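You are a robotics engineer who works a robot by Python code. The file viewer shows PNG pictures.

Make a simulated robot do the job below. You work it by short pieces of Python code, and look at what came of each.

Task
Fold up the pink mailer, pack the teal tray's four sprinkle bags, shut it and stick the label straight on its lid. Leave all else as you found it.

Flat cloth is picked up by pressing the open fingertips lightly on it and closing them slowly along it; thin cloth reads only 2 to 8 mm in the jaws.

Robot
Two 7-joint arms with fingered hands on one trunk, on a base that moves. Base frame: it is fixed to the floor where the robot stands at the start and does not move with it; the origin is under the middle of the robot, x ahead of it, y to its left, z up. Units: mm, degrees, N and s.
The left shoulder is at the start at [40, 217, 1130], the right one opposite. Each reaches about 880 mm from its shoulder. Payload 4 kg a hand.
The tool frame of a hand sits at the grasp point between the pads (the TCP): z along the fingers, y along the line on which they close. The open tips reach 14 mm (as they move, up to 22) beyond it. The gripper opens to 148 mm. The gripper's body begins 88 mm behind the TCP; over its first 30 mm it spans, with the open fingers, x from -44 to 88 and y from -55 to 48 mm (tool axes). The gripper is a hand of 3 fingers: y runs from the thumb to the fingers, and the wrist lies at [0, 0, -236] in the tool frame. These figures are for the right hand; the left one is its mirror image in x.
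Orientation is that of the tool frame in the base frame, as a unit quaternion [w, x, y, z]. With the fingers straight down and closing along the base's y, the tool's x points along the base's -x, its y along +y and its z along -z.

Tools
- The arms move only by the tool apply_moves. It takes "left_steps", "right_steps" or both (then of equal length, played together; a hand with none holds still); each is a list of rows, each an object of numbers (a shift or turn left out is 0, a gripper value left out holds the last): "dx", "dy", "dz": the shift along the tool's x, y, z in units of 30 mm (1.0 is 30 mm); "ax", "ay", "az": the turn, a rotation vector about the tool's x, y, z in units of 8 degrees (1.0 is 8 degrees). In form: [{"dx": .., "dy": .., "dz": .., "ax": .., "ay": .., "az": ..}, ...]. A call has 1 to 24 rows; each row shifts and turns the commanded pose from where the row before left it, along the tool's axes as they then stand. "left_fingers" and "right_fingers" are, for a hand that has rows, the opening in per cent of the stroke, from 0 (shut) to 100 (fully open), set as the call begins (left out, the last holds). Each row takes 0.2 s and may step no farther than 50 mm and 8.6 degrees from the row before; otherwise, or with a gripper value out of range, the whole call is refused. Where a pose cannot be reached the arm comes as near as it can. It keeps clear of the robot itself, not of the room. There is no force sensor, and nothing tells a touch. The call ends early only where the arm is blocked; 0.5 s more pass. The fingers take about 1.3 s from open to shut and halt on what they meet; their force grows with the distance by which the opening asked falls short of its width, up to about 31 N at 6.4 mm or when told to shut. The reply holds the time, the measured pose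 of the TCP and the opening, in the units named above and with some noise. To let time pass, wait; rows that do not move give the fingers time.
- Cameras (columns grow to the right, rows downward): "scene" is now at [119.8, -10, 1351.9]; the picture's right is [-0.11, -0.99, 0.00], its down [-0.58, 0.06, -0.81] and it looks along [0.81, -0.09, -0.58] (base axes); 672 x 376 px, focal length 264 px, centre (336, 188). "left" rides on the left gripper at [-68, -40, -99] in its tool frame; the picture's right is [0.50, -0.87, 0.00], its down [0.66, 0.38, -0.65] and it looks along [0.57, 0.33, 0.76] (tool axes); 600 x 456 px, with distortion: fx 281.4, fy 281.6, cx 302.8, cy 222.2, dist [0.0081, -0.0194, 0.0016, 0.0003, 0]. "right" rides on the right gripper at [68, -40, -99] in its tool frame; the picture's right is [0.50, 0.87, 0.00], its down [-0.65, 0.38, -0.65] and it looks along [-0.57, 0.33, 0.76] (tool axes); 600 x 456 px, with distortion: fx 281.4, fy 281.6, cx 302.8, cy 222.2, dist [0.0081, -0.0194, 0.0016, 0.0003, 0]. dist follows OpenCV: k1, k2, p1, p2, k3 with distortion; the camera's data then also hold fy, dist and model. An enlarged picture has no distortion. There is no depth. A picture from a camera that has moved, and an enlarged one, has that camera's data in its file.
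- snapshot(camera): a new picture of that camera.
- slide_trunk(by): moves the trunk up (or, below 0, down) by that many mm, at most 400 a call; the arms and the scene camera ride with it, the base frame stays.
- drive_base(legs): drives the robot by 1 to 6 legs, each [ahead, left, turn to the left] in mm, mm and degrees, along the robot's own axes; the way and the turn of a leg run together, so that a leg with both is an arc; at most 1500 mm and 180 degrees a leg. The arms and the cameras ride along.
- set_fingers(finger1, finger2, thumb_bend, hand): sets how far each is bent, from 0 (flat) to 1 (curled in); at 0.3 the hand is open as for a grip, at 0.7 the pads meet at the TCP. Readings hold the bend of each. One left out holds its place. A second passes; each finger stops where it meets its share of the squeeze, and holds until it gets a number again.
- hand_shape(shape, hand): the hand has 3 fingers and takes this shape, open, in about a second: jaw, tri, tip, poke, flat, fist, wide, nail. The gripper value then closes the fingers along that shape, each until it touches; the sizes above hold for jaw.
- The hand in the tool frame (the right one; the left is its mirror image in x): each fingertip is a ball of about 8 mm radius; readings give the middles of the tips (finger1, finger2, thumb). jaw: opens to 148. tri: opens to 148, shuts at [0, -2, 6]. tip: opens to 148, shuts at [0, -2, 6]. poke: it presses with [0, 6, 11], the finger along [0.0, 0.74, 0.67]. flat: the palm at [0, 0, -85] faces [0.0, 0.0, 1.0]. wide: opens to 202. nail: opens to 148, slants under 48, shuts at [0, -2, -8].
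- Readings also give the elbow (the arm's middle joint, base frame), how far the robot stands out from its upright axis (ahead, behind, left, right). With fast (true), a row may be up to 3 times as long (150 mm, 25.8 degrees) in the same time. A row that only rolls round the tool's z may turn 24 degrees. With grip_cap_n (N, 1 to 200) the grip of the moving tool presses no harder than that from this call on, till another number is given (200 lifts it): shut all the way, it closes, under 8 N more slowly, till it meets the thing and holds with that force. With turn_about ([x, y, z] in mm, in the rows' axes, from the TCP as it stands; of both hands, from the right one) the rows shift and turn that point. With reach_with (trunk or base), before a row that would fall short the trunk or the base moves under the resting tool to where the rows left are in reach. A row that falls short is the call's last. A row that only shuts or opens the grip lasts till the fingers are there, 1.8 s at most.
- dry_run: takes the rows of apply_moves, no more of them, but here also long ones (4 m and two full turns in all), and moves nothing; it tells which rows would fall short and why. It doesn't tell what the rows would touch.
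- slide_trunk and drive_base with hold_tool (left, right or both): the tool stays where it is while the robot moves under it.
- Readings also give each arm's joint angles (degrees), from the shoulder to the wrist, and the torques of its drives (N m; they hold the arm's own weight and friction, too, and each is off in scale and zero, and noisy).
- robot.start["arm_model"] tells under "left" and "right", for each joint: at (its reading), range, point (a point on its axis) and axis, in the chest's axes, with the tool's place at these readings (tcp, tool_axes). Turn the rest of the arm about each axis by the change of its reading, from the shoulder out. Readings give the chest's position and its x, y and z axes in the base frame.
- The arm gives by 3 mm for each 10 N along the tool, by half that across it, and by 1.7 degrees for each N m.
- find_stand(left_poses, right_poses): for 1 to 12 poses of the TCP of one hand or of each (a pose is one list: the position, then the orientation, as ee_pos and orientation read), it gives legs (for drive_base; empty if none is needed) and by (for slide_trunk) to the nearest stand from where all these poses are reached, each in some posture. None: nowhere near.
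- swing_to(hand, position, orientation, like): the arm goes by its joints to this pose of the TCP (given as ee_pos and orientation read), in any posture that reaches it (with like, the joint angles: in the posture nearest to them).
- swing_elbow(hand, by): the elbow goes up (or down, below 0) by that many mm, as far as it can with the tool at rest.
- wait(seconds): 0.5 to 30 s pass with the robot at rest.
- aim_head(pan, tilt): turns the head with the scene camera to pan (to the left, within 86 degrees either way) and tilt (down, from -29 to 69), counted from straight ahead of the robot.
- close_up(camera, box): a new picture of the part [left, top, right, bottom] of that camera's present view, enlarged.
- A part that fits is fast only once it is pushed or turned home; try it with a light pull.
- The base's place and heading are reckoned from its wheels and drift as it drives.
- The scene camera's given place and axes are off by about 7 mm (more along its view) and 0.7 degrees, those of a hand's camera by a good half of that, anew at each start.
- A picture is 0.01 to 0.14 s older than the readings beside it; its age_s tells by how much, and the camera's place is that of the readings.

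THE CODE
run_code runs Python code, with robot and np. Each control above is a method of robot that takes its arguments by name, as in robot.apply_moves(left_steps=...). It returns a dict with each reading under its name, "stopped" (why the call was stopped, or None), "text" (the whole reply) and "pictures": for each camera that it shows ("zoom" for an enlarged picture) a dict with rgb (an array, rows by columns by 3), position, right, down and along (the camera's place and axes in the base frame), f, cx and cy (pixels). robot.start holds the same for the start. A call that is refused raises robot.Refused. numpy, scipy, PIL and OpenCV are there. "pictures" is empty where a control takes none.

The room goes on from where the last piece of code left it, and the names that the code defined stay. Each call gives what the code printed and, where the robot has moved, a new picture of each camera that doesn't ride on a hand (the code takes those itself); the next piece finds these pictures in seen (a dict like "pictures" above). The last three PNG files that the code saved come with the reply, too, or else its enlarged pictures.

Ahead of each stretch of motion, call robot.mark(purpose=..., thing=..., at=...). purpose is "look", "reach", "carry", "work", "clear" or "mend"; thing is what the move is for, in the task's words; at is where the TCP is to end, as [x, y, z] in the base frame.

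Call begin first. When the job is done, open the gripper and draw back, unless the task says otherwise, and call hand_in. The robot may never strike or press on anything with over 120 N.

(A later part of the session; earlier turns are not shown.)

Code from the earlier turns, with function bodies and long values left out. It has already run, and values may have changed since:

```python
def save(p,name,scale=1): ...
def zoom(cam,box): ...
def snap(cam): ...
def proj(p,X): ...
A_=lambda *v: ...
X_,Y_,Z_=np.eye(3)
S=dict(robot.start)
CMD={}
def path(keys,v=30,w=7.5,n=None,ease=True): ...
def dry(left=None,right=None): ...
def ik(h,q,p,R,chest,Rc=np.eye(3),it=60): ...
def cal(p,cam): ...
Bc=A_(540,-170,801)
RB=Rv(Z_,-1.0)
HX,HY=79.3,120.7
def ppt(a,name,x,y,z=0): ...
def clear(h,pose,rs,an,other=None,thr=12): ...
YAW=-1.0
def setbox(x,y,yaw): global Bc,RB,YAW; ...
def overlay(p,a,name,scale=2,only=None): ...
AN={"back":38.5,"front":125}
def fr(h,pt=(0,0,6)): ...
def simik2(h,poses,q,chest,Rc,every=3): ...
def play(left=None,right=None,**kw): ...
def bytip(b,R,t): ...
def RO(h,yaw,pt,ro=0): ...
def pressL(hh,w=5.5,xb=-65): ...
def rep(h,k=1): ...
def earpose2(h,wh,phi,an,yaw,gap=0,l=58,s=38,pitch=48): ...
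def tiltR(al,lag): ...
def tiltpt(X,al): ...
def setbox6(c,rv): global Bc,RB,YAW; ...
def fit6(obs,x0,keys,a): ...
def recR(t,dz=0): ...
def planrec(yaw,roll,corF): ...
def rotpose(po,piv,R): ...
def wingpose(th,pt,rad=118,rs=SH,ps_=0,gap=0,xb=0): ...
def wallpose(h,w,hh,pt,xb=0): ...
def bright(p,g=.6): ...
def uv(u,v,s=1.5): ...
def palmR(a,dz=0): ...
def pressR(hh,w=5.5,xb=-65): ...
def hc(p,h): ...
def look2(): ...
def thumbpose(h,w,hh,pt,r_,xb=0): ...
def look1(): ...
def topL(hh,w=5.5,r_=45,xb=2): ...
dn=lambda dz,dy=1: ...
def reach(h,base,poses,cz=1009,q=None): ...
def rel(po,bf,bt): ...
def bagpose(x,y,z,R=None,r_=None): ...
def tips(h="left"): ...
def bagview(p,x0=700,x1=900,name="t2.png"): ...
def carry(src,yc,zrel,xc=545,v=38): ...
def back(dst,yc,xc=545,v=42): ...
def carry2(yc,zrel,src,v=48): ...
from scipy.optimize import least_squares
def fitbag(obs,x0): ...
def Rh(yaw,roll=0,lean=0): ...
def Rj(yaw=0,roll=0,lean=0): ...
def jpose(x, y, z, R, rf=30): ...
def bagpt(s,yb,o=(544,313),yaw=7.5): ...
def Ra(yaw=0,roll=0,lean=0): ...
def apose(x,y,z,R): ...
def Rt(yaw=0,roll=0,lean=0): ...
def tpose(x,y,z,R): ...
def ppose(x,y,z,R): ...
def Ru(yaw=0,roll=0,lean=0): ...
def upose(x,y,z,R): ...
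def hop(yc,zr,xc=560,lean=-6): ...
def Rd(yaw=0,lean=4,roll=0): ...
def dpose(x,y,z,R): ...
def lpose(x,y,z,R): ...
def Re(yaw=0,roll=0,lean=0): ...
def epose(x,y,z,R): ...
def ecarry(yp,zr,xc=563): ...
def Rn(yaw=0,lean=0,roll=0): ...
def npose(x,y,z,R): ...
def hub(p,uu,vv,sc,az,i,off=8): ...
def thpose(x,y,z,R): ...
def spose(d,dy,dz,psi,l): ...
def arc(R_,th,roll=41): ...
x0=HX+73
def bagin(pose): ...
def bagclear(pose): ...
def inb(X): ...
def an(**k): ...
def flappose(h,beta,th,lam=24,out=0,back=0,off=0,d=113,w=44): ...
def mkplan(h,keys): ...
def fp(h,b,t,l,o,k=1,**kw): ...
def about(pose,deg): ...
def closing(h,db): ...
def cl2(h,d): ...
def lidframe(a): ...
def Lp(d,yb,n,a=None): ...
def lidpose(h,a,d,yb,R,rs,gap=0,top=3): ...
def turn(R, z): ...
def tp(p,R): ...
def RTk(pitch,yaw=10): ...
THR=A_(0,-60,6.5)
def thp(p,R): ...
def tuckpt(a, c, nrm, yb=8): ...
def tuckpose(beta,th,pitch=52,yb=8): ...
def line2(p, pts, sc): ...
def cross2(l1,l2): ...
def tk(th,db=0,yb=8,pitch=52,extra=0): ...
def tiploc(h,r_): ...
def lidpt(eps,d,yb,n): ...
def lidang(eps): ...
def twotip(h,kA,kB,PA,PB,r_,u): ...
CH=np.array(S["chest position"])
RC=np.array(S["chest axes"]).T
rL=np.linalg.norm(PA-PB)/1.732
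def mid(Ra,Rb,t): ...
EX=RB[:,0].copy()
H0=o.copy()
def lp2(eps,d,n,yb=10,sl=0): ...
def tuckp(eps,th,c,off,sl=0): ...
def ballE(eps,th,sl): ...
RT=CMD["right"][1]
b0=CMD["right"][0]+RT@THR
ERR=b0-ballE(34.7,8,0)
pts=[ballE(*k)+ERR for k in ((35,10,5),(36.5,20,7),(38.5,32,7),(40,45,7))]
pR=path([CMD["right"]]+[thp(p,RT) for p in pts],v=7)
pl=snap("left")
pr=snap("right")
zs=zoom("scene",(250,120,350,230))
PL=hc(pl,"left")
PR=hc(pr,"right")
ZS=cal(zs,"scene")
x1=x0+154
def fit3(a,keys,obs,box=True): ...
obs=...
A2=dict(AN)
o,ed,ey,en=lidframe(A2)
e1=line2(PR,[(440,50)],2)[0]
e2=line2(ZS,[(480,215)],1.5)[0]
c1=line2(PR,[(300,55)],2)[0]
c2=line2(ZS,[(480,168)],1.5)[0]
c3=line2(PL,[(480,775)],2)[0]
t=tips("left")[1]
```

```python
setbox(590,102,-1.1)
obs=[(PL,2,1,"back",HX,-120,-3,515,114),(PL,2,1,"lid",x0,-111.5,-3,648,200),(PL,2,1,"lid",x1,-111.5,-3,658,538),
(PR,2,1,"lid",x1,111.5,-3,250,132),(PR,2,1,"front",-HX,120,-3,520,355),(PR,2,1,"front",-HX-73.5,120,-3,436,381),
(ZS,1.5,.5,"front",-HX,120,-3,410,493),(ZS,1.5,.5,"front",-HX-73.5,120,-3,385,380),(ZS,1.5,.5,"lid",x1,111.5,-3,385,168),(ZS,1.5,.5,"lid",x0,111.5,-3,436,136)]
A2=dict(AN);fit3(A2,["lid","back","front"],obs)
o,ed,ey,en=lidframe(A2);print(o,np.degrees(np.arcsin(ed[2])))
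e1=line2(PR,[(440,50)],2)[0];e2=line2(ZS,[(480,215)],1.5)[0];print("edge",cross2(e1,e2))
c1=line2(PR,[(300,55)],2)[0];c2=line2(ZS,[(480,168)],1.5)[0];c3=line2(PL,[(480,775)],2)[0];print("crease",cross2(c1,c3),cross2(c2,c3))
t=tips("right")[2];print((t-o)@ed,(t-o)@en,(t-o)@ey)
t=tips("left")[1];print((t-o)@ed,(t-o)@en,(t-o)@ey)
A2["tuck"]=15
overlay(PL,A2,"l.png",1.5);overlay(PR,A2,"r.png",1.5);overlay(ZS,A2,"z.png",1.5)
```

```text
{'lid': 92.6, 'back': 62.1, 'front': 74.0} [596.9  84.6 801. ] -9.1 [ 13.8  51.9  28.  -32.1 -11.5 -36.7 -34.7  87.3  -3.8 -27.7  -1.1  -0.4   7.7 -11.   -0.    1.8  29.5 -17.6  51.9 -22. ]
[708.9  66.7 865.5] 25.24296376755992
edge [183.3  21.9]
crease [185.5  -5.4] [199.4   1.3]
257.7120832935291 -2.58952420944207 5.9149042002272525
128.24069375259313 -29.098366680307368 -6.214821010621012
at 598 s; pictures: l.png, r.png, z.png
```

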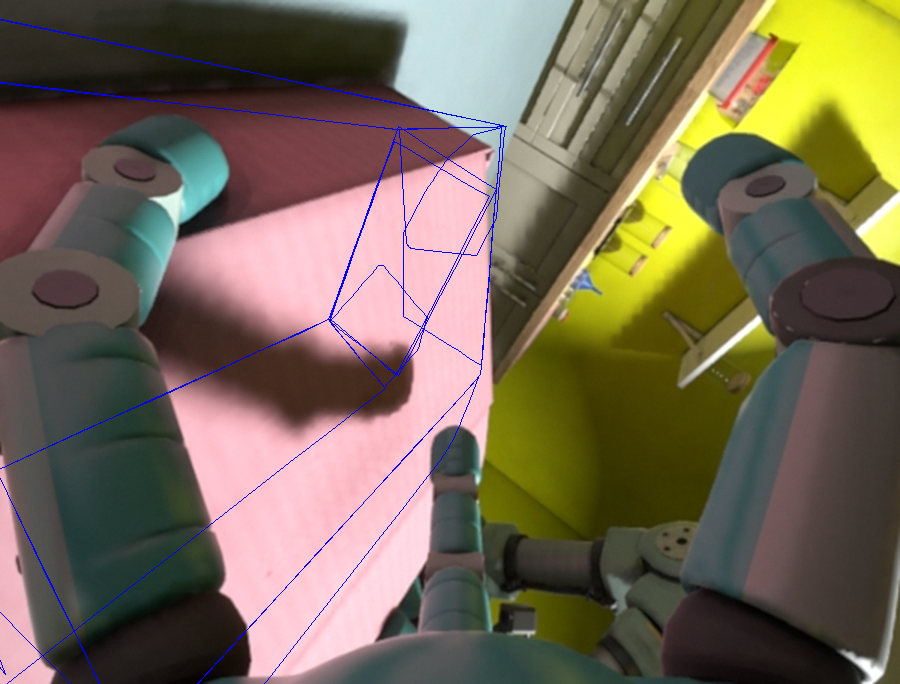

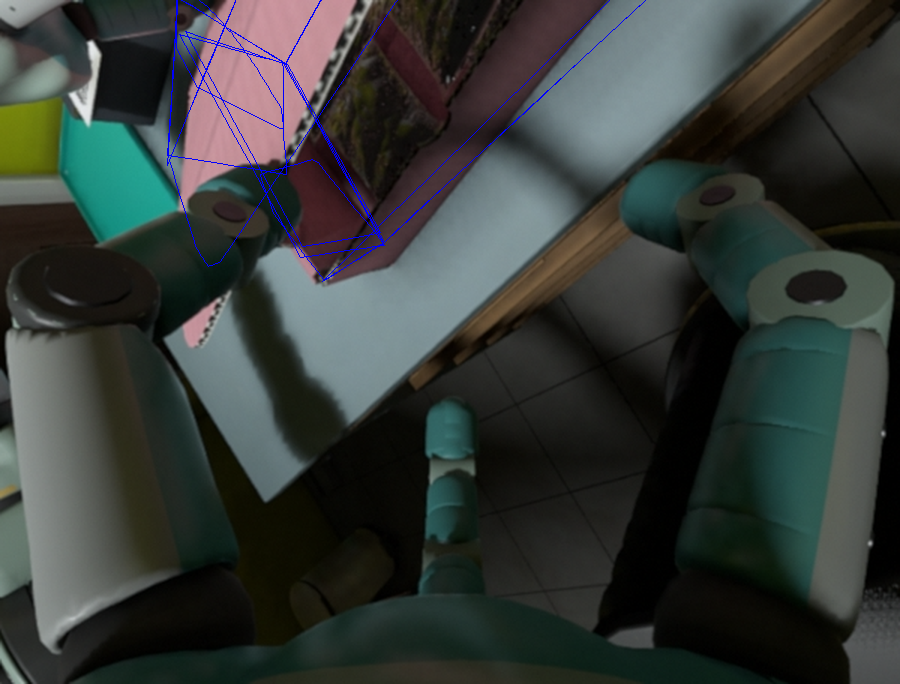

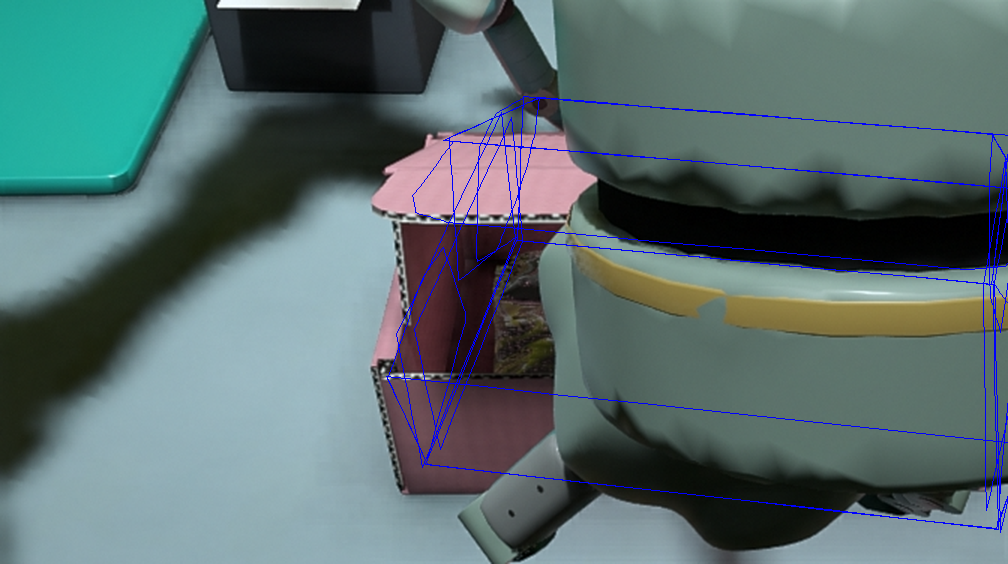

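```python
setbox(590,102,-1.1)
obs[3]=(PR,2,1,"lid",x0,111.5,-3,250,132)
A2=dict(AN);fit3(A2,["lid","back","front"],obs)
o,ed,ey,en=lidframe(A2);print(o,np.degrees(np.arcsin(ed[2])))
e1=line2(PR,[(440,50)],2)[0];e2=line2(ZS,[(480,215)],1.5)[0];print("edge",cross2(e1,e2))
c1=line2(PR,[(300,55)],2)[0];c2=line2(ZS,[(480,168)],1.5)[0];c3=line2(PL,[(480,775)],2)[0];print("crease",cross2(c1,c3),cross2(c2,c3))
t=tips("right")[2];print((t-o)@ed,(t-o)@en,(t-o)@ey)
t=tips("left")[1];print((t-o)@ed,(t-o)@en,(t-o)@ey)
A2["tuck"]=15
overlay(PL,A2,"l.png",1.5);overlay(PR,A2,"r.png",1.5);overlay(ZS,A2,"z.png",1.5)
```

```text
{'lid': 61.9, 'back': 89.9, 'front': 87.9} [601.4 101.8 801. ] 1.7 [-11.8 -10.5  -2.5   7.4   0.3  -0.6  -1.3 -12.3  11.5   2.4  -5.3   3.9   0.4   5.3  -1.2  -0.1  -0.    0.1   5.5  -2. ]
[680.8 104.2 874. ] 28.271186714016928
edge [238.8   2.7]
crease [152.7  -3.6] [155.   -2.4]
225.1413679968223 3.252132732769629 10.797243290555608
101.22934225169114 -27.919946480786933 -25.07476565427962
at 598 s; pictures: l.png, r.png, z.png
```

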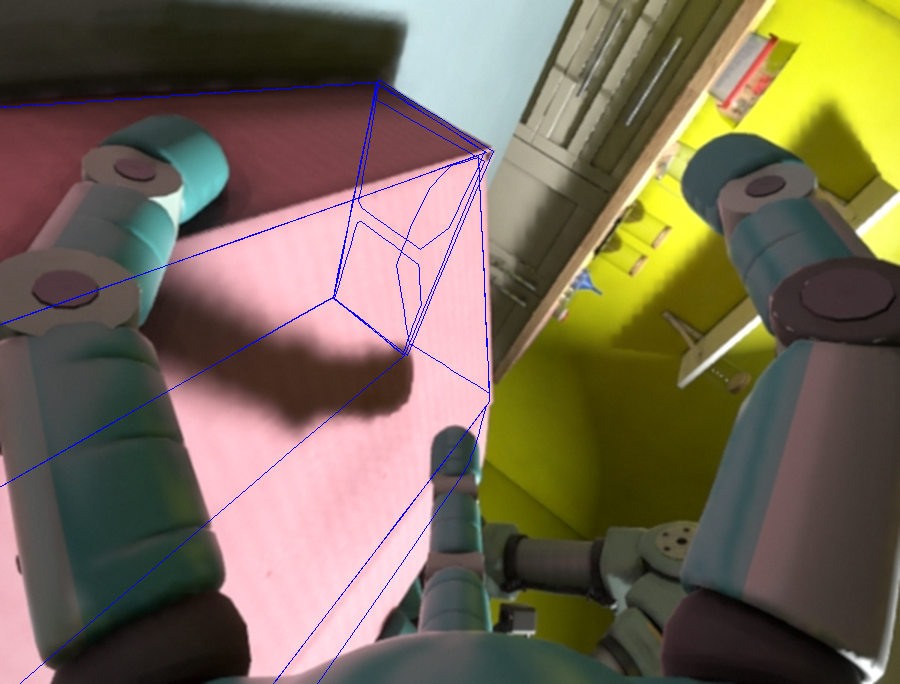

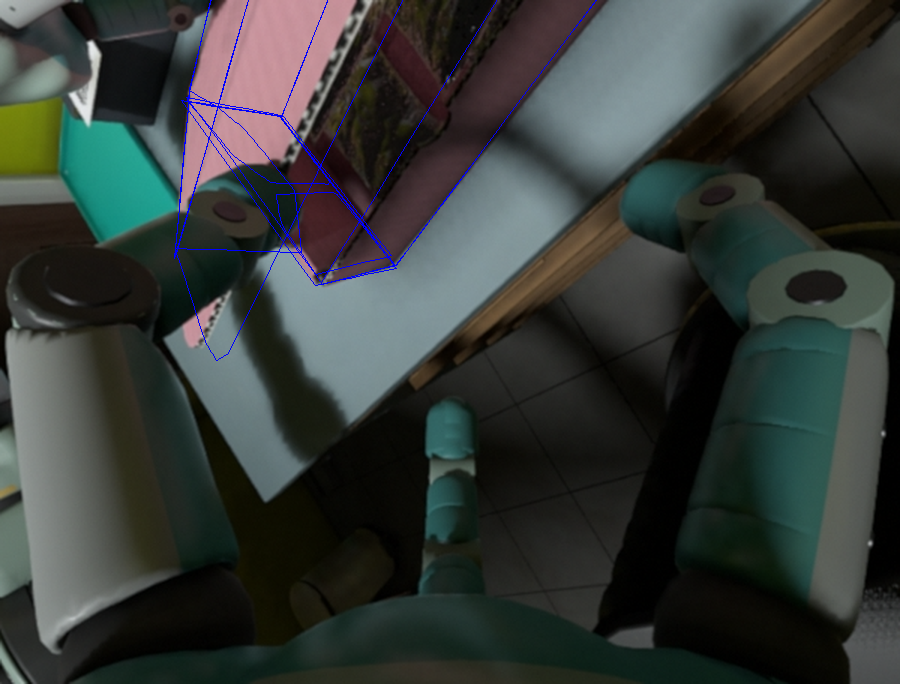

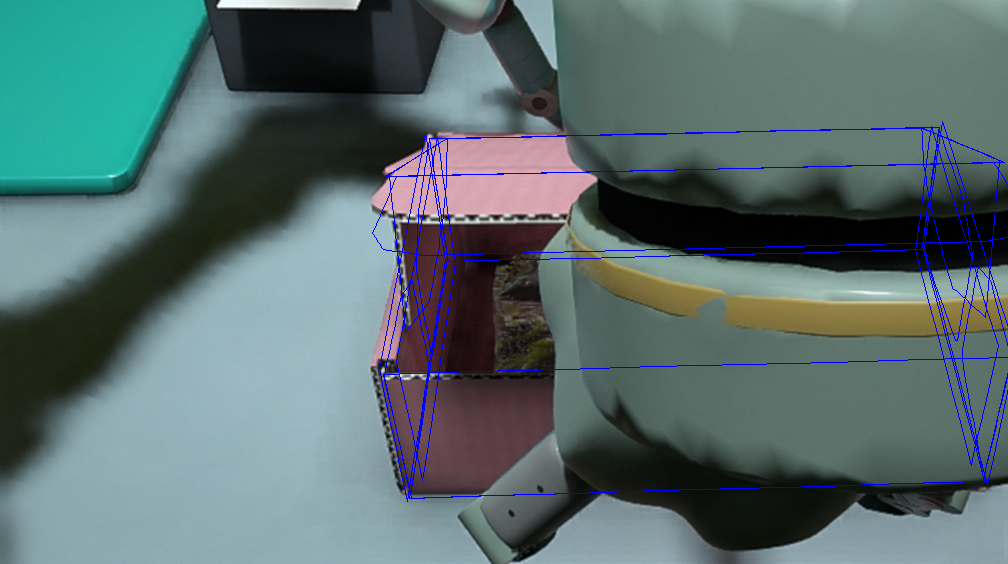

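```python
setbox(601,102,0.5);AN.update(A2);AN["tuck"]=3
RT=CMD["right"][1];yT=110.6
def bw(x,z,y=None): return thp(A_(x,yT if y is None else y,z),RT)
def arcb(a,rad=213.1,hx=678.5): return bw(hx-rad*np.cos(np.radians(a))-6.4,874+rad*np.sin(np.radians(a))+6.4)
keys=[CMD["right"],arcb(22),arcb(15),arcb(7),arcb(-0.5),bw(463,856),bw(467,849)]
pR=path(keys,v=13)
simik2("right",pR+[bw(471.7,843),bw(484,834),bw(484,826)],S["right_joint angles"],CH,RC)
for p in (pR[-1],bw(484,826)): print(clear("right",p,(60,)*3,an(lid=85,tuck=55),thr=40))
dry(right=pR+[bw(471.7,843),bw(484,834),bw(484,826)]);print(len(pR))
```

```text
0 [431. 103. 939.] [ 129.   12. -100.  135. -127.   93.   88.] e 0 0 elbow [ 359. -166. 1231.] wrist [ 288.   82. 1124.]
3 [416. 103. 906.] [ 126.    9. -102.  139. -132.   94.   96.] e 0 0 elbow [ 371. -147. 1220.] wrist [ 273.   82. 1092.]
6 [410. 103. 870.] [ 123.    6. -107.  142. -139.   95.  103.] e 0 0 elbow [ 384. -126. 1202.] wrist [ 266.   82. 1056.]
9 [410. 103. 834.] [ 119.    2. -112.  142. -146.   96.  108.] e 0 0 elbow [ 397. -107. 1179.] wrist [ 266.   82. 1020.]
12 [421. 103. 811.] [ 117.    2. -117.  141. -151.   94.  109.] e 0 0 elbow [ 405. -104. 1163.] wrist [277.  82. 997.]
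14 [433. 103. 794.] [ 115.    2. -120.  139. -153.   93.  109.] e 0 0 elbow [ 411. -105. 1150.] wrist [290.  82. 980.]
front:40(thT) tuck:8(thT) table:36(f1T)
base:34(thT) front:24(thT) tuck:-9(thd) table:17(thT)
every row is in reach
right fingertips at the last pose, as now bent (base frame): [[422.0, 49.0, 771.0], [406.0, 152.0, 771.0], [482.0, 111.0, 824.0]]
12
at 598 s; pictures: scene
```

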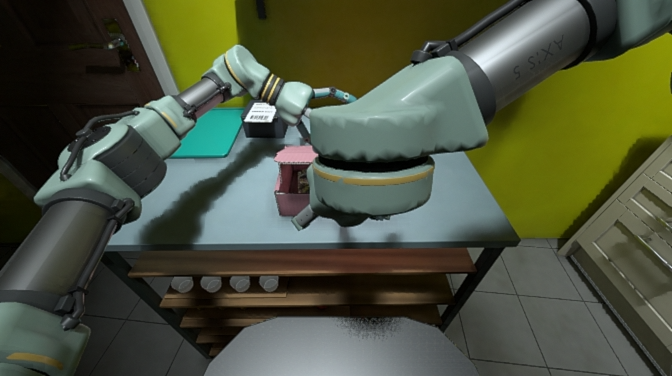

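```python
robot.mark(purpose="work",thing="pink mailer's tuck flap (crease it over the front wall)",at=[float(v) for v in pR[-1][0]])
play(right=pR);print(fr("left"),fr("right"),tips("left"),tips("right"))
pl=snap("left");pr=snap("right");zs=zoom("scene",(250,130,410,240))
save(pl,"l.png",1.5);save(pr,"r.png",1.5);save(zs,"z.png",1.5)
```

```text
left at [675.   92.8 926.3] err [-0.2  0.3 -2.2] rot err 0.8 open 132.8 q [ 89.  20. -76.  51. -72.  86. -39.]
right at [415.3 103.  821. ] err [-1.  -0.   3.8] rot err 1.0 open 106.5 q [ 117.    1. -114.  143. -152.   98.  109.]
[-4.6  0.7 -0.9] [ 2.   1.6 -8.5] [[682.5 123.9 860.8]
 [605.8  76.  947.5]
 [733.4  61.7 962.3]] [[404.3  48.5 797.3]
 [387.4 151.9 797.4]
 [470.5 111.3 859.9]]
at 601 s; pictures: scene, l.png, r.png, z.png
```

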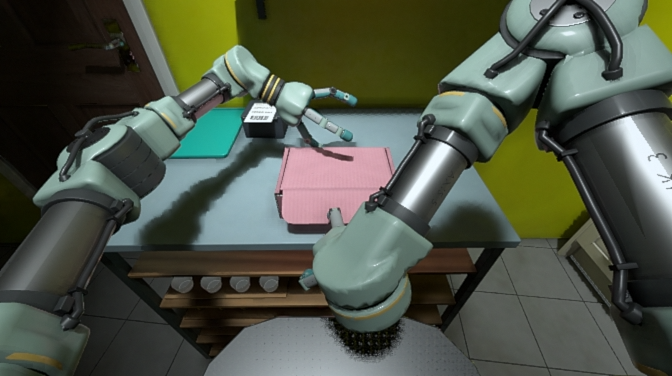

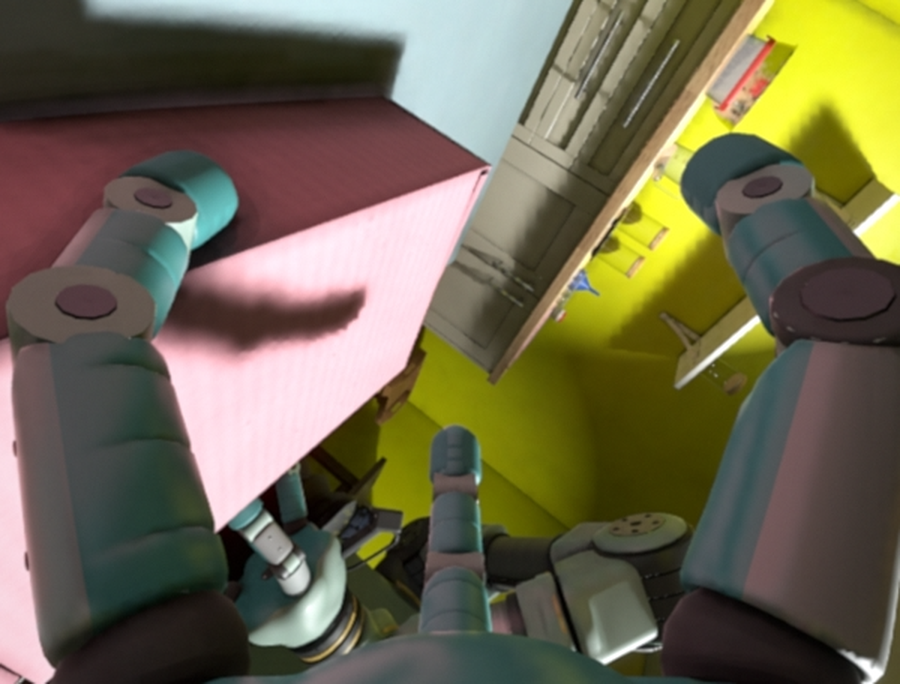

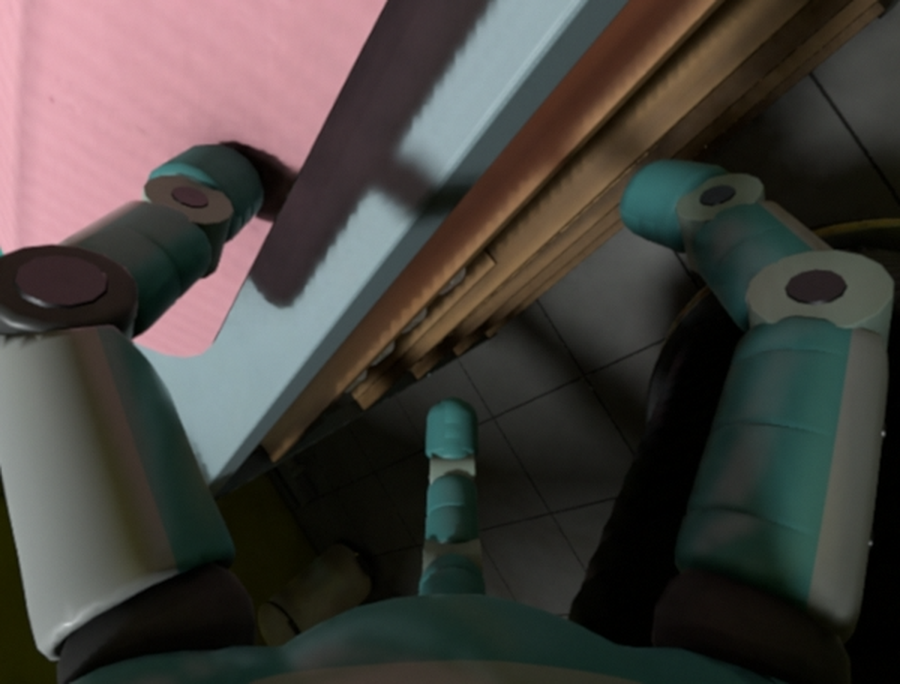

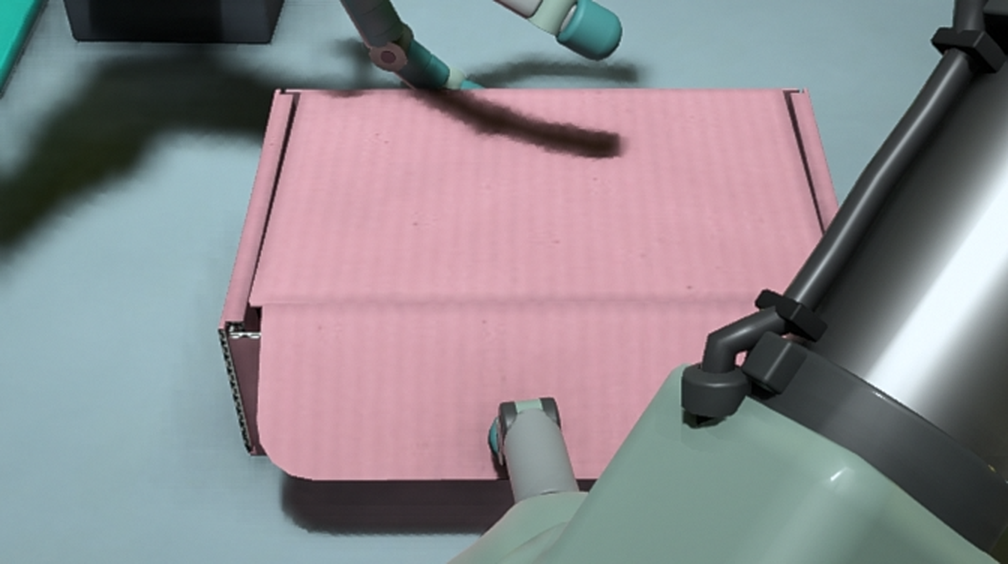

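```python
PL=hc(pl,"left");PR=hc(pr,"right");ZS=cal(zs,"scene")
obs=[(PL,1.5,1,"back",HX,-120,-3,388,97),(PL,1.5,1,"lid",x0,-111.5,-3,481,167),(PL,1.5,1,"lid",x1,-111.5,-3,407,366),
(ZS,1.5,.6,"front",-HX,120,-3,254,455),(ZS,1.5,.6,"front",-HX-73.5,120,-3,231,338),(ZS,1.5,.6,"lid",x1,111.5,-3,249,305),(ZS,1.5,.6,"lid",x0,111.5,-3,299,90),(ZS,1.5,.6,"lid",x0,-111.5,-3,785,90),
(ZS,1.5,.6,"tuck",x1+68,86,-3,312,479),(PR,1.5,1,"tuck",x1+68,88,-3,215,342)]
A2=an(lid=88,tuck=25);fit3(A2,["lid","back","front","tuck"],obs)
o,ed,ey,en=lidframe(A2);print(o,np.degrees(np.arcsin(ed[2])))
print("crease",ppt(A2,"lid",x1,10,0),"edge",ppt(A2,"tuck",x1+68,10,-3),"wall",ppt(A2,"front",-HX-73.5,10,-3))
overlay(PL,A2,"l.png",1.5);overlay(PR,A2,"r.png",1.5);overlay(ZS,A2,"z.png",1.5)
```

```text
{'lid': 88.4, 'back': 89.8, 'front': 86.5, 'tuck': 37.6} [596.2  98.1 801. ] -0.1 [-10.6  -3.4  -2.2   5.3  -5.7   0.9   3.4   1.7  -0.2  -0.1   3.8  -2.7   4.2  -2.6  -0.3  -4.    3.1   3.8  -3.4  -1.9]
[675.7  97.9 874. ] 1.7663787562139057
crease [521.8 108.2 878.7] edge [464.9 108.4 841.4] wall [509.4 108.3 874.2]
at 601 s; pictures: l.png, r.png, z.png
```

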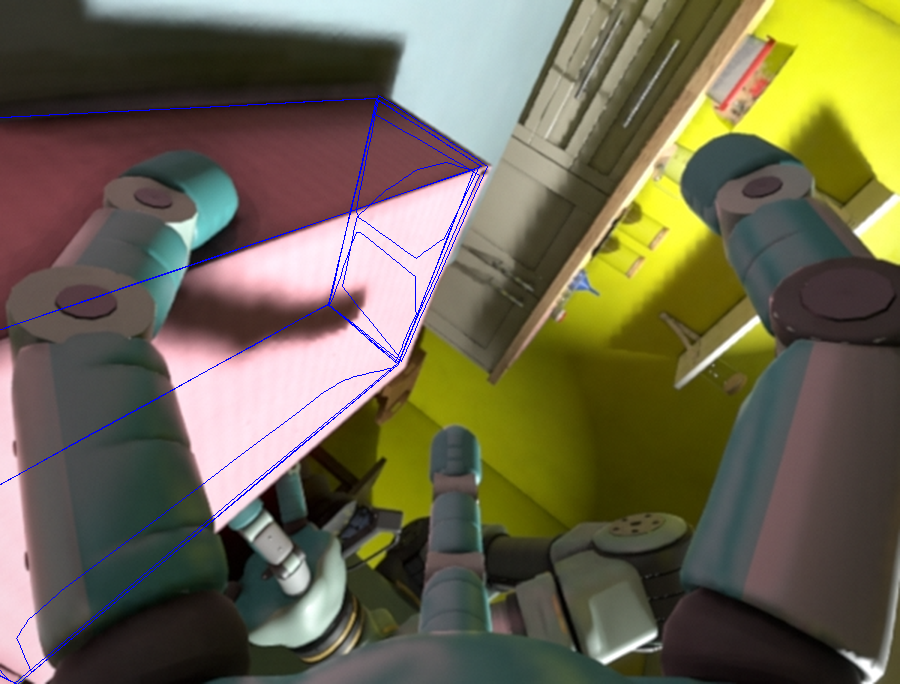

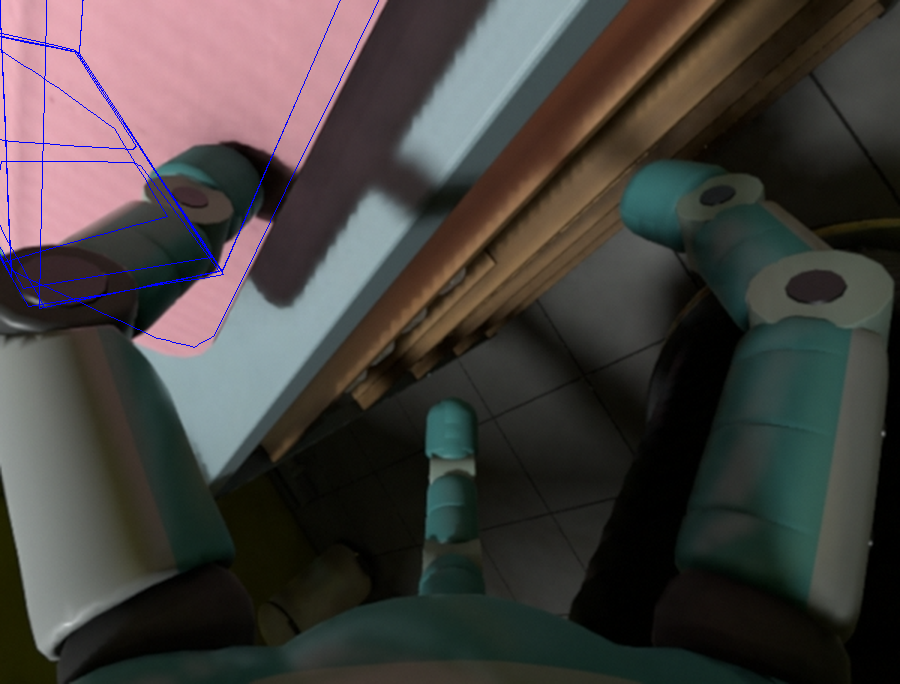

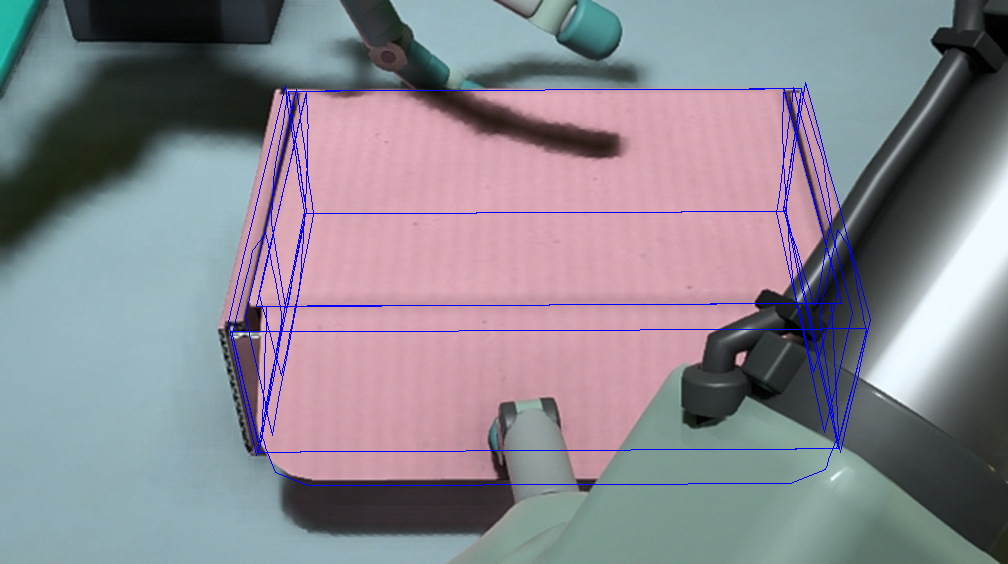

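```python
AN.update(A2)
pR=path([CMD["right"],bw(474,843),bw(477,833)],v=6)
robot.mark(purpose="work",thing="pink mailer's tuck flap (fold)",at=[float(v) for v in pR[-1][0]])
play(right=pR);print(fr("left"),fr("right"),tips("left"),tips("right"))
pl=snap("left");pr=snap("right");zs=zoom("scene",(250,130,410,240))
save(pl,"l.png",1.5);save(pr,"r.png",1.5);save(zs,"z.png",1.5)
```

```text
left at [675.   92.8 926.5] err [-0.2  0.3 -2. ] rot err 0.2 open 132.8 q [ 89.  20. -76.  51. -71.  86. -38.]
right at [426.3 104.  802.1] err [0.  1.  0.9] rot err 0.1 open 102.2 q [ 115.    2. -117.  140. -153.   97.  108.]
[0.8 0.1 0.1] [ 0.2  0.8 -0.3] [[685.  125.1 860.2]
 [606.1  76.1 948.5]
 [733.8  61.8 961.9]] [[414.7  49.4 778.8]
 [398.1 152.9 778.8]
 [476.8 111.8 833. ]]
at 603 s; pictures: scene, l.png, r.png, z.png
```

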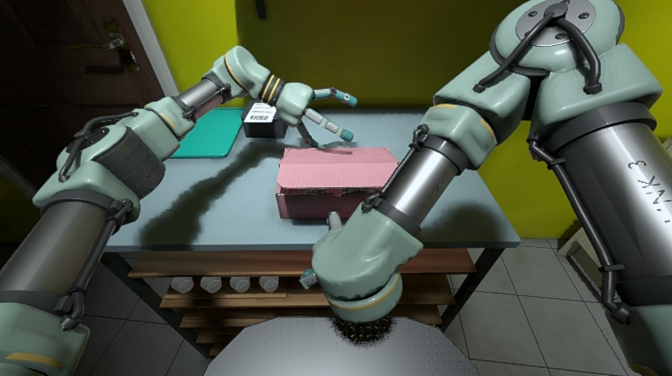

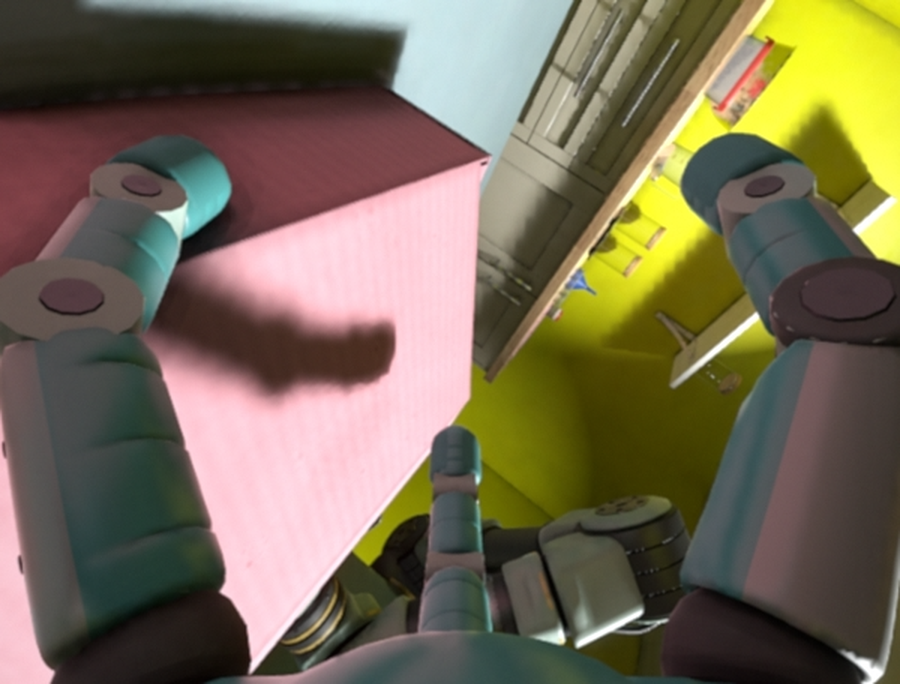

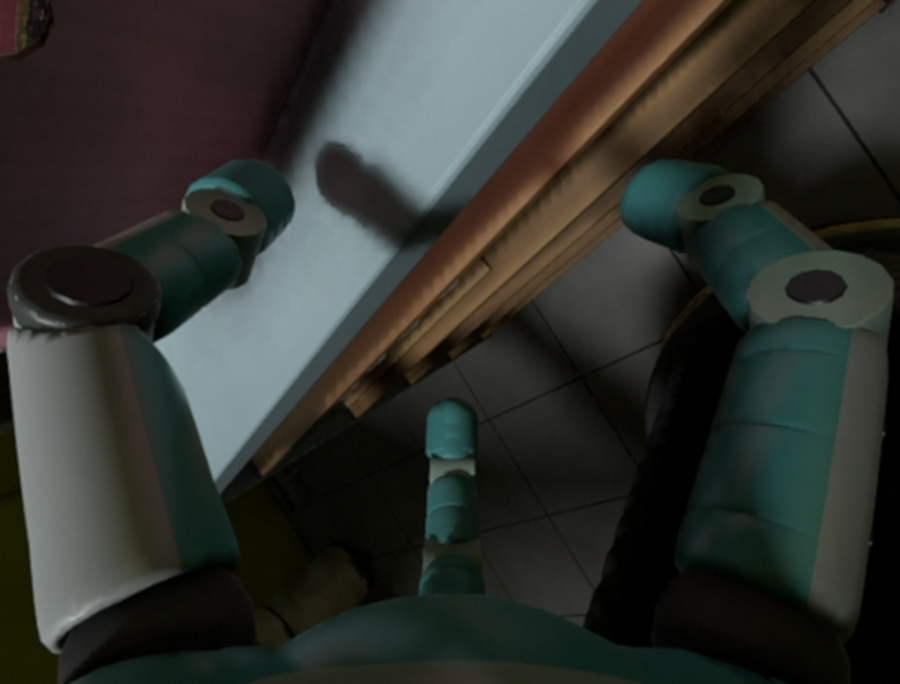

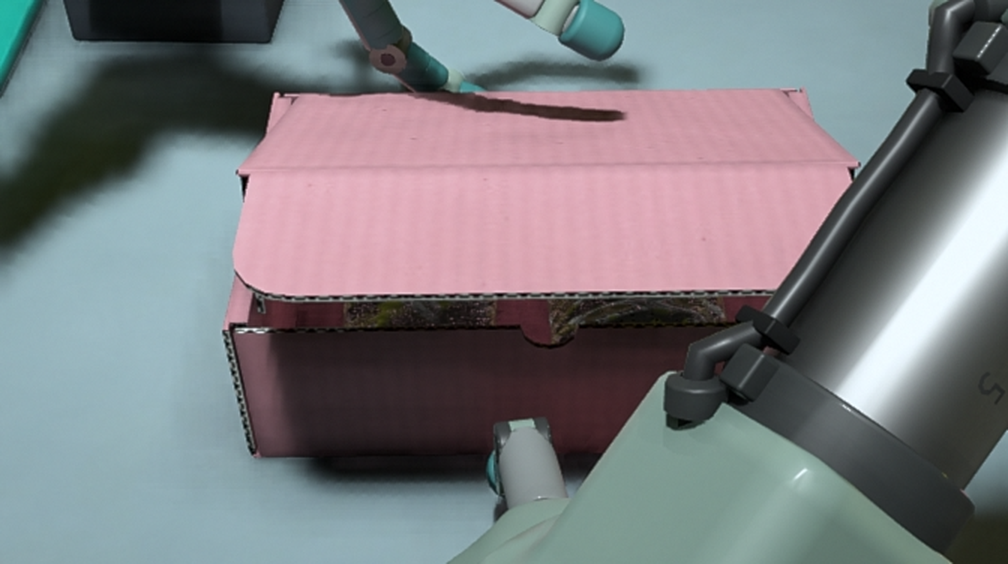

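```python
PL=hc(pl,"left");PR=hc(pr,"right");ZS=cal(zs,"scene")
obs=[(PL,1.5,1,"back",HX,-120,-3,389,88),(PL,1.5,1,"lid",x0,-111.5,-3,481,157),(PL,1.5,1,"lid",x1,-111.5,-3,471,397),
(ZS,1.5,.6,"front",-HX,120,-3,256,457),(ZS,1.5,.6,"front",-HX-73.5,120,-3,233,332),(ZS,1.5,.6,"lid",x1,111.5,-3,238,171),(ZS,1.5,.6,"lid",x1,-111.5,-3,859,163),(ZS,1.5,.6,"lid",x0,111.5,-3,296,94),(ZS,1.5,.6,"lid",x0,-111.5,-3,785,89),
(ZS,1.5,.6,"tuck",x1+68,86,-3,285,295)]
A2=an(lid=65,tuck=30);fit3(A2,["lid","back","front","tuck"],obs)
o,ed,ey,en=lidframe(A2);print(o,np.degrees(np.arcsin(ed[2])))
print("crease",ppt(A2,"lid",x1,10,0),"edge",ppt(A2,"tuck",x1+68,10,-3),"wall",ppt(A2,"front",-HX-73.5,10,-3))
overlay(PL,A2,"l.png",1.5);overlay(ZS,A2,"z.png",1.5)
z2=zoom("left",(100,330,300,456));save(z2,"r.png",1.5)
```

```text
{'lid': 67.8, 'back': 89.6, 'front': 90.1, 'tuck': 22.3} [595.5  98.1 801. ] 0.3 [-9.9 -3.7  1.8  5.6 -4.   0.2  2.5  2.2  0.  -0.1  1.  -2.2  1.2 -0.8  5.1 -4.7 -1.1 -4.2  1.  -0.1]
[675.3  98.5 874. ] 22.57936943942308
crease [533.1 107.8 933.1] edge [465.1 107.5 936.5] wall [513.3 107.7 874.5]
at 603 s; pictures: l.png, z.png, r.png
```

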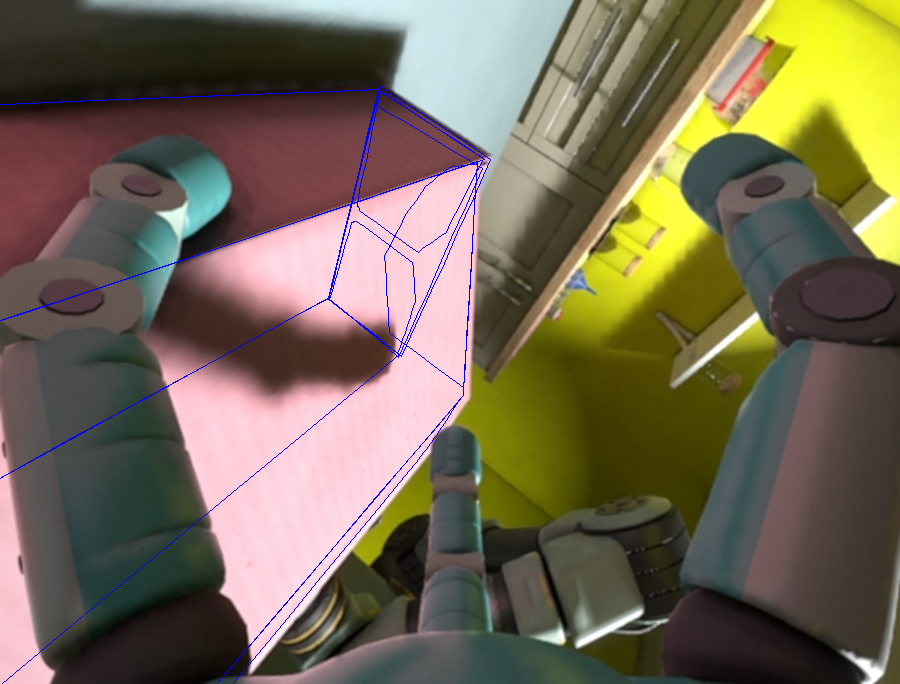

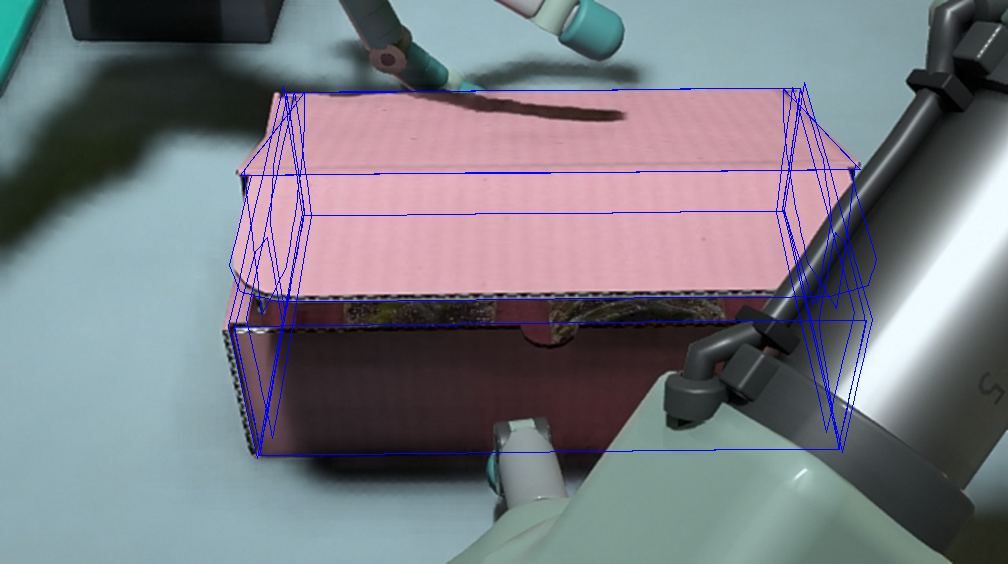

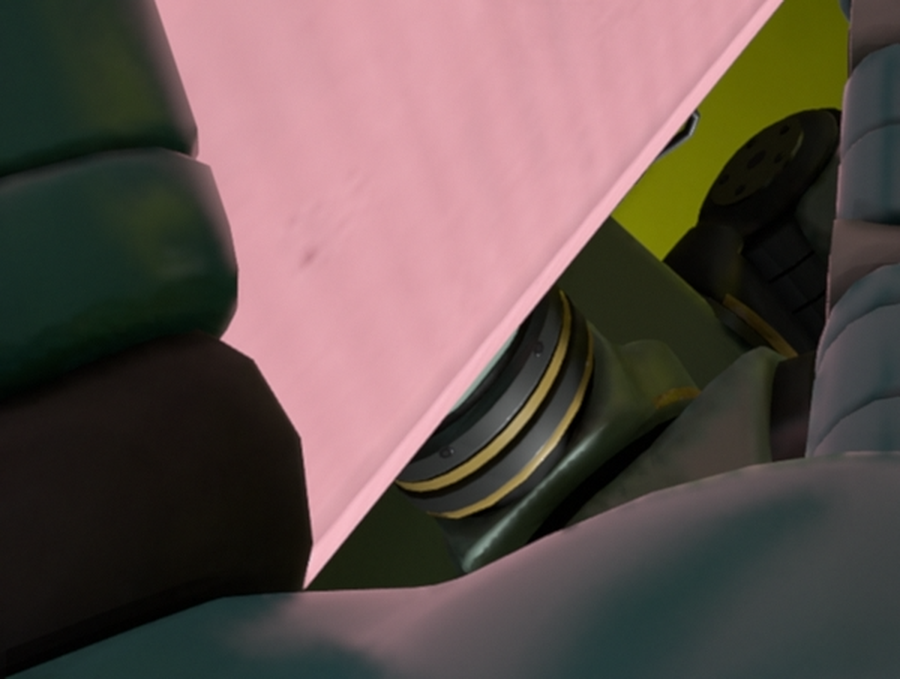

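```python
AN.update(A2);AN["tuck"]=23;AN["front"]=87
RU=RTk(84,4);yT=112
def bu(x,z,y=None,R=None): return thp(A_(x,yT if y is None else y,z),RU if R is None else R)
keys=[CMD["right"],bu(452,852,R=RTk(58,9)),bu(440,895,R=RTk(74,6)),bu(444,926),bu(452,927)]
pR=path(keys,v=22,w=6)
for i,p in enumerate(pR): print(i,(p[0]+p[1]@THR).round(0),clear("right",p,(60,)*3,AN,other=("left",CMD["left"],(rL,)*3),thr=25))
q=simik2("right",pR,S["right_joint angles"],CH,RC)
for x,z,e,t in((463,921,29,45),(481,912,34,70),(500,906,38,90),(515,902,39,103)):
    p=bu(x,z);print(clear("right",p,(60,)*3,an(lid=90-e,tuck=t),other=("left",CMD["left"],(rL,)*3),thr=25),ik("right",q,p[0],p[1],CH,RC)[0].round(0))
dry(right=pR+[bu(480,915),bu(525,903)])
```

```text
0 [468. 111. 838.] 
1 [454. 112. 849.] 
2 [447. 112. 862.] 
3 [442. 112. 877.] 
4 [440. 112. 893.] tuck:22(thm)
5 [441. 112. 912.] tuck:13(thm)
6 [444. 112. 926.] tuck:8(thd)
7 [452. 112. 927.] tuck:0(thd)
0 [417. 103. 807.] [ 114.    3. -115.  140. -150.   96.  105.] e 0 0 elbow [ 411. -112. 1149.] wrist [279.  82. 997.]
3 [384. 104. 860.] [ 116.   10.  -98.  135. -123.   95.   89.] e 0 0 elbow [ 402. -151. 1165.] wrist [ 296.   92. 1078.]
6 [383. 107. 925.] [ 119.   13.  -91.  118. -100.  100.   68.] e 0 0 elbow [ 390. -171. 1183.] wrist [ 356.  105. 1160.]
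7 [392. 107. 927.] [ 119.   13.  -91.  116. -100.  101.   66.] e 0 0 elbow [ 391. -172. 1182.] wrist [ 367.  105. 1162.]
tuck:-1(thd) [ 118.   13.  -92.  114. -100.  100.   64.]
tuck:-2(thd) [ 117.   13.  -94.  112. -102.   99.   62.]
front:22(thT) tuck:-2(thd) [ 116.   13.  -96.  109. -102.   99.   59.]
front:17(thT) tuck:-3(thd) [ 115.   13.  -97.  106. -103.   99.   56.]
every row is in reach
right fingertips at the last pose, as now bent (base frame): [[440.0, 54.0, 893.0], [432.0, 157.0, 894.0], [525.0, 112.0, 902.0]]
at 603 s; pictures: scene
```

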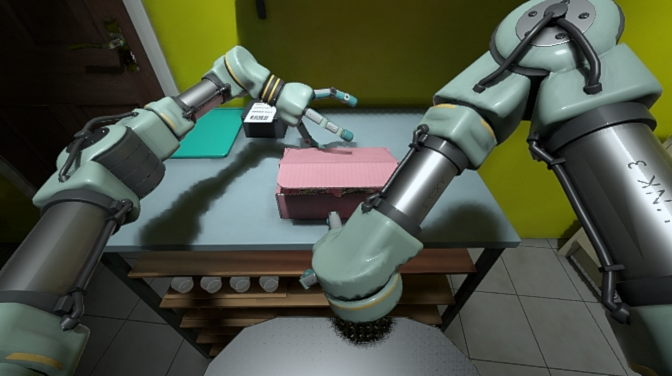

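```python
keys=[CMD["right"],bu(452,852,R=RTk(58,9)),bu(440,895,R=RTk(74,6)),bu(443,924),bu(449,927)]
pR=path(keys,v=22,w=6)
robot.mark(purpose="mend",thing="pink mailer's tuck flap (thumb back to its edge)",at=[float(v) for v in pR[-1][0]])
play(right=pR);print(fr("left"),fr("right"),tips("right"))
pl=snap("left");pr=snap("right");zs=zoom("scene",(250,130,410,240))
overlay(hc(pr,"right"),AN,"r.png",1.5);save(zs,"z.png",1.5)
```

```text
left at [675.2  92.5 926.4] err [ 0.   0.  -2.1] rot err 0.2 open 132.8 q [ 89.  20. -76.  51. -71.  86. -38.]
right at [387.2 107.  926.9] err [-1.6 -0.5 -0.3] rot err 0.3 open 102.3 q [122.  13. -94. 117. -96.  96.  68.]
[ 1.2  0.6 -0.2] [0.1 1.4 0.9] [[362.2  52.8 917.7]
 [353.6 157.2 918.1]
 [446.4 111.9 927.2]]
at 605 s; pictures: scene, r.png, z.png
```

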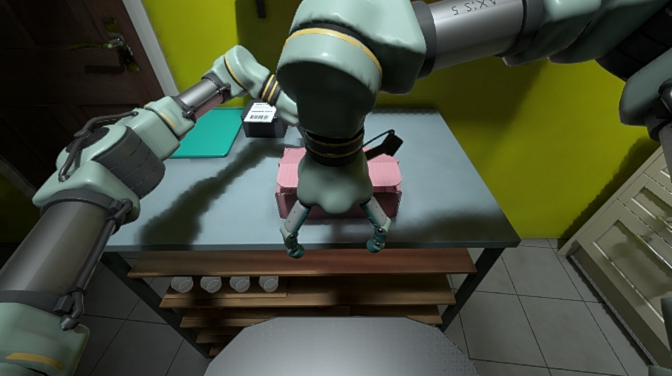

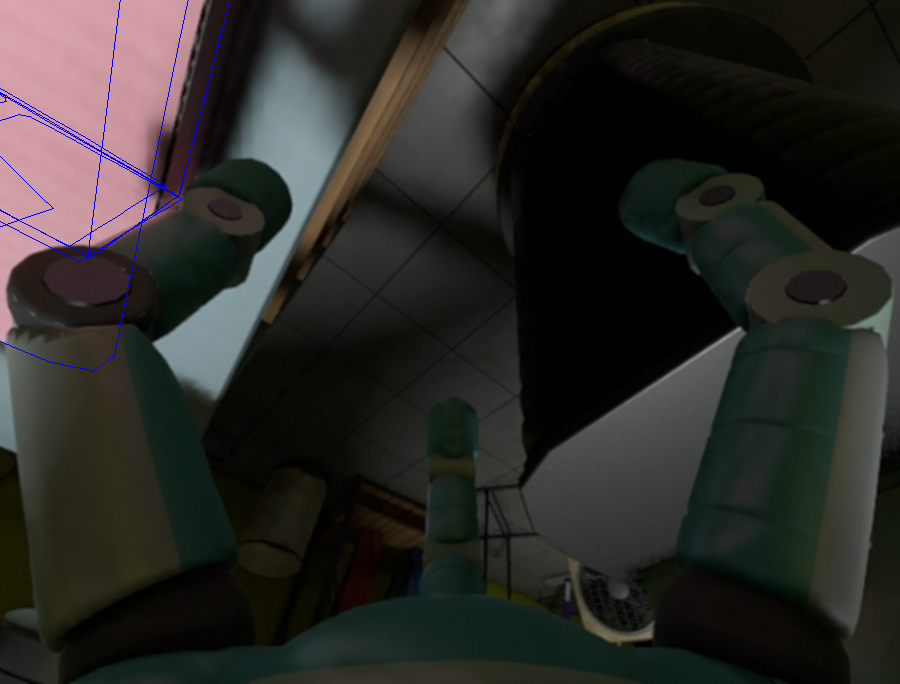

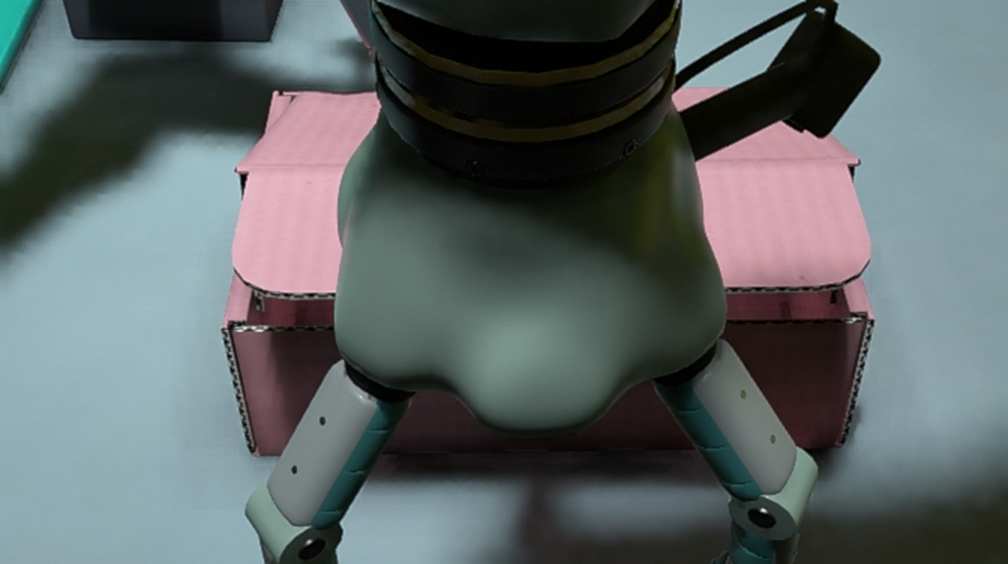

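```python
PR=hc(pr,"right");ZS=cal(zs,"scene")
def xz(l1,l2): 
    c=cross2(l1,l2);return o+c[0]*ed+c[1]*en
E=xz(line2(PR,[(184,80)],1.5)[0],line2(ZS,[(310,292)],1.5)[0]);print("edge",E)
assert abs(E[2]-936)<6
pR=path([CMD["right"],bu(470,923),bu(484,916)],v=7)
robot.mark(purpose="work",thing="pink mailer's tuck flap (fold)",at=[float(v) for v in pR[-1][0]])
play(right=pR);print(fr("left"),fr("right"),tips("left"),tips("right"))
pl=snap("left");pr=snap("right");zs=zoom("scene",(250,130,410,240))
save(pl,"l.png",1.5);save(pr,"r.png",1.5);save(zs,"z.png",1.5)
```

```text
edge [458.8  97.4 942.2]
Traceback (most recent call last):
  File "code381", line 5, in <module>
    assert abs(E[2]-936)<6
           ^^^^^^^^^^^^^^^
AssertionError
at 605 s; pictures: none, as the robot has not moved
```

```python
pR=path([CMD["right"],bu(452,931),bu(468,927),bu(482,920)],v=7)
robot.mark(purpose="work",thing="pink mailer's tuck flap (fold)",at=[float(v) for v in pR[-1][0]])
play(right=pR);print(fr("left"),fr("right"),tips("left"),tips("right"))
pl=snap("left");pr=snap("right");zs=zoom("scene",(250,130,410,240))
save(pl,"l.png",1.5);save(pr,"r.png",1.5);save(zs,"z.png",1.5)
```

```text
left at [676.   92.9 926.6] err [ 0.8  0.4 -1.9] rot err 0.7 open 132.9 q [ 89.  20. -76.  51. -71.  86. -39.]
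right at [421.3 107.4 921.6] err [-0.5 -0.1  1.4] rot err 0.2 open 102.9 q [121.  13. -97. 112. -97.  96.  62.]
[-4.5  0.  -0.5] [ 5.3  2.3 -1.2] [[689.  125.3 860.3]
 [606.8  76.4 948. ]
 [734.4  61.7 962.5]] [[396.5  53.1 912.2]
 [387.6 157.5 912.7]
 [480.5 112.5 922.2]]
at 607 s; pictures: scene, l.png, r.png, z.png
```

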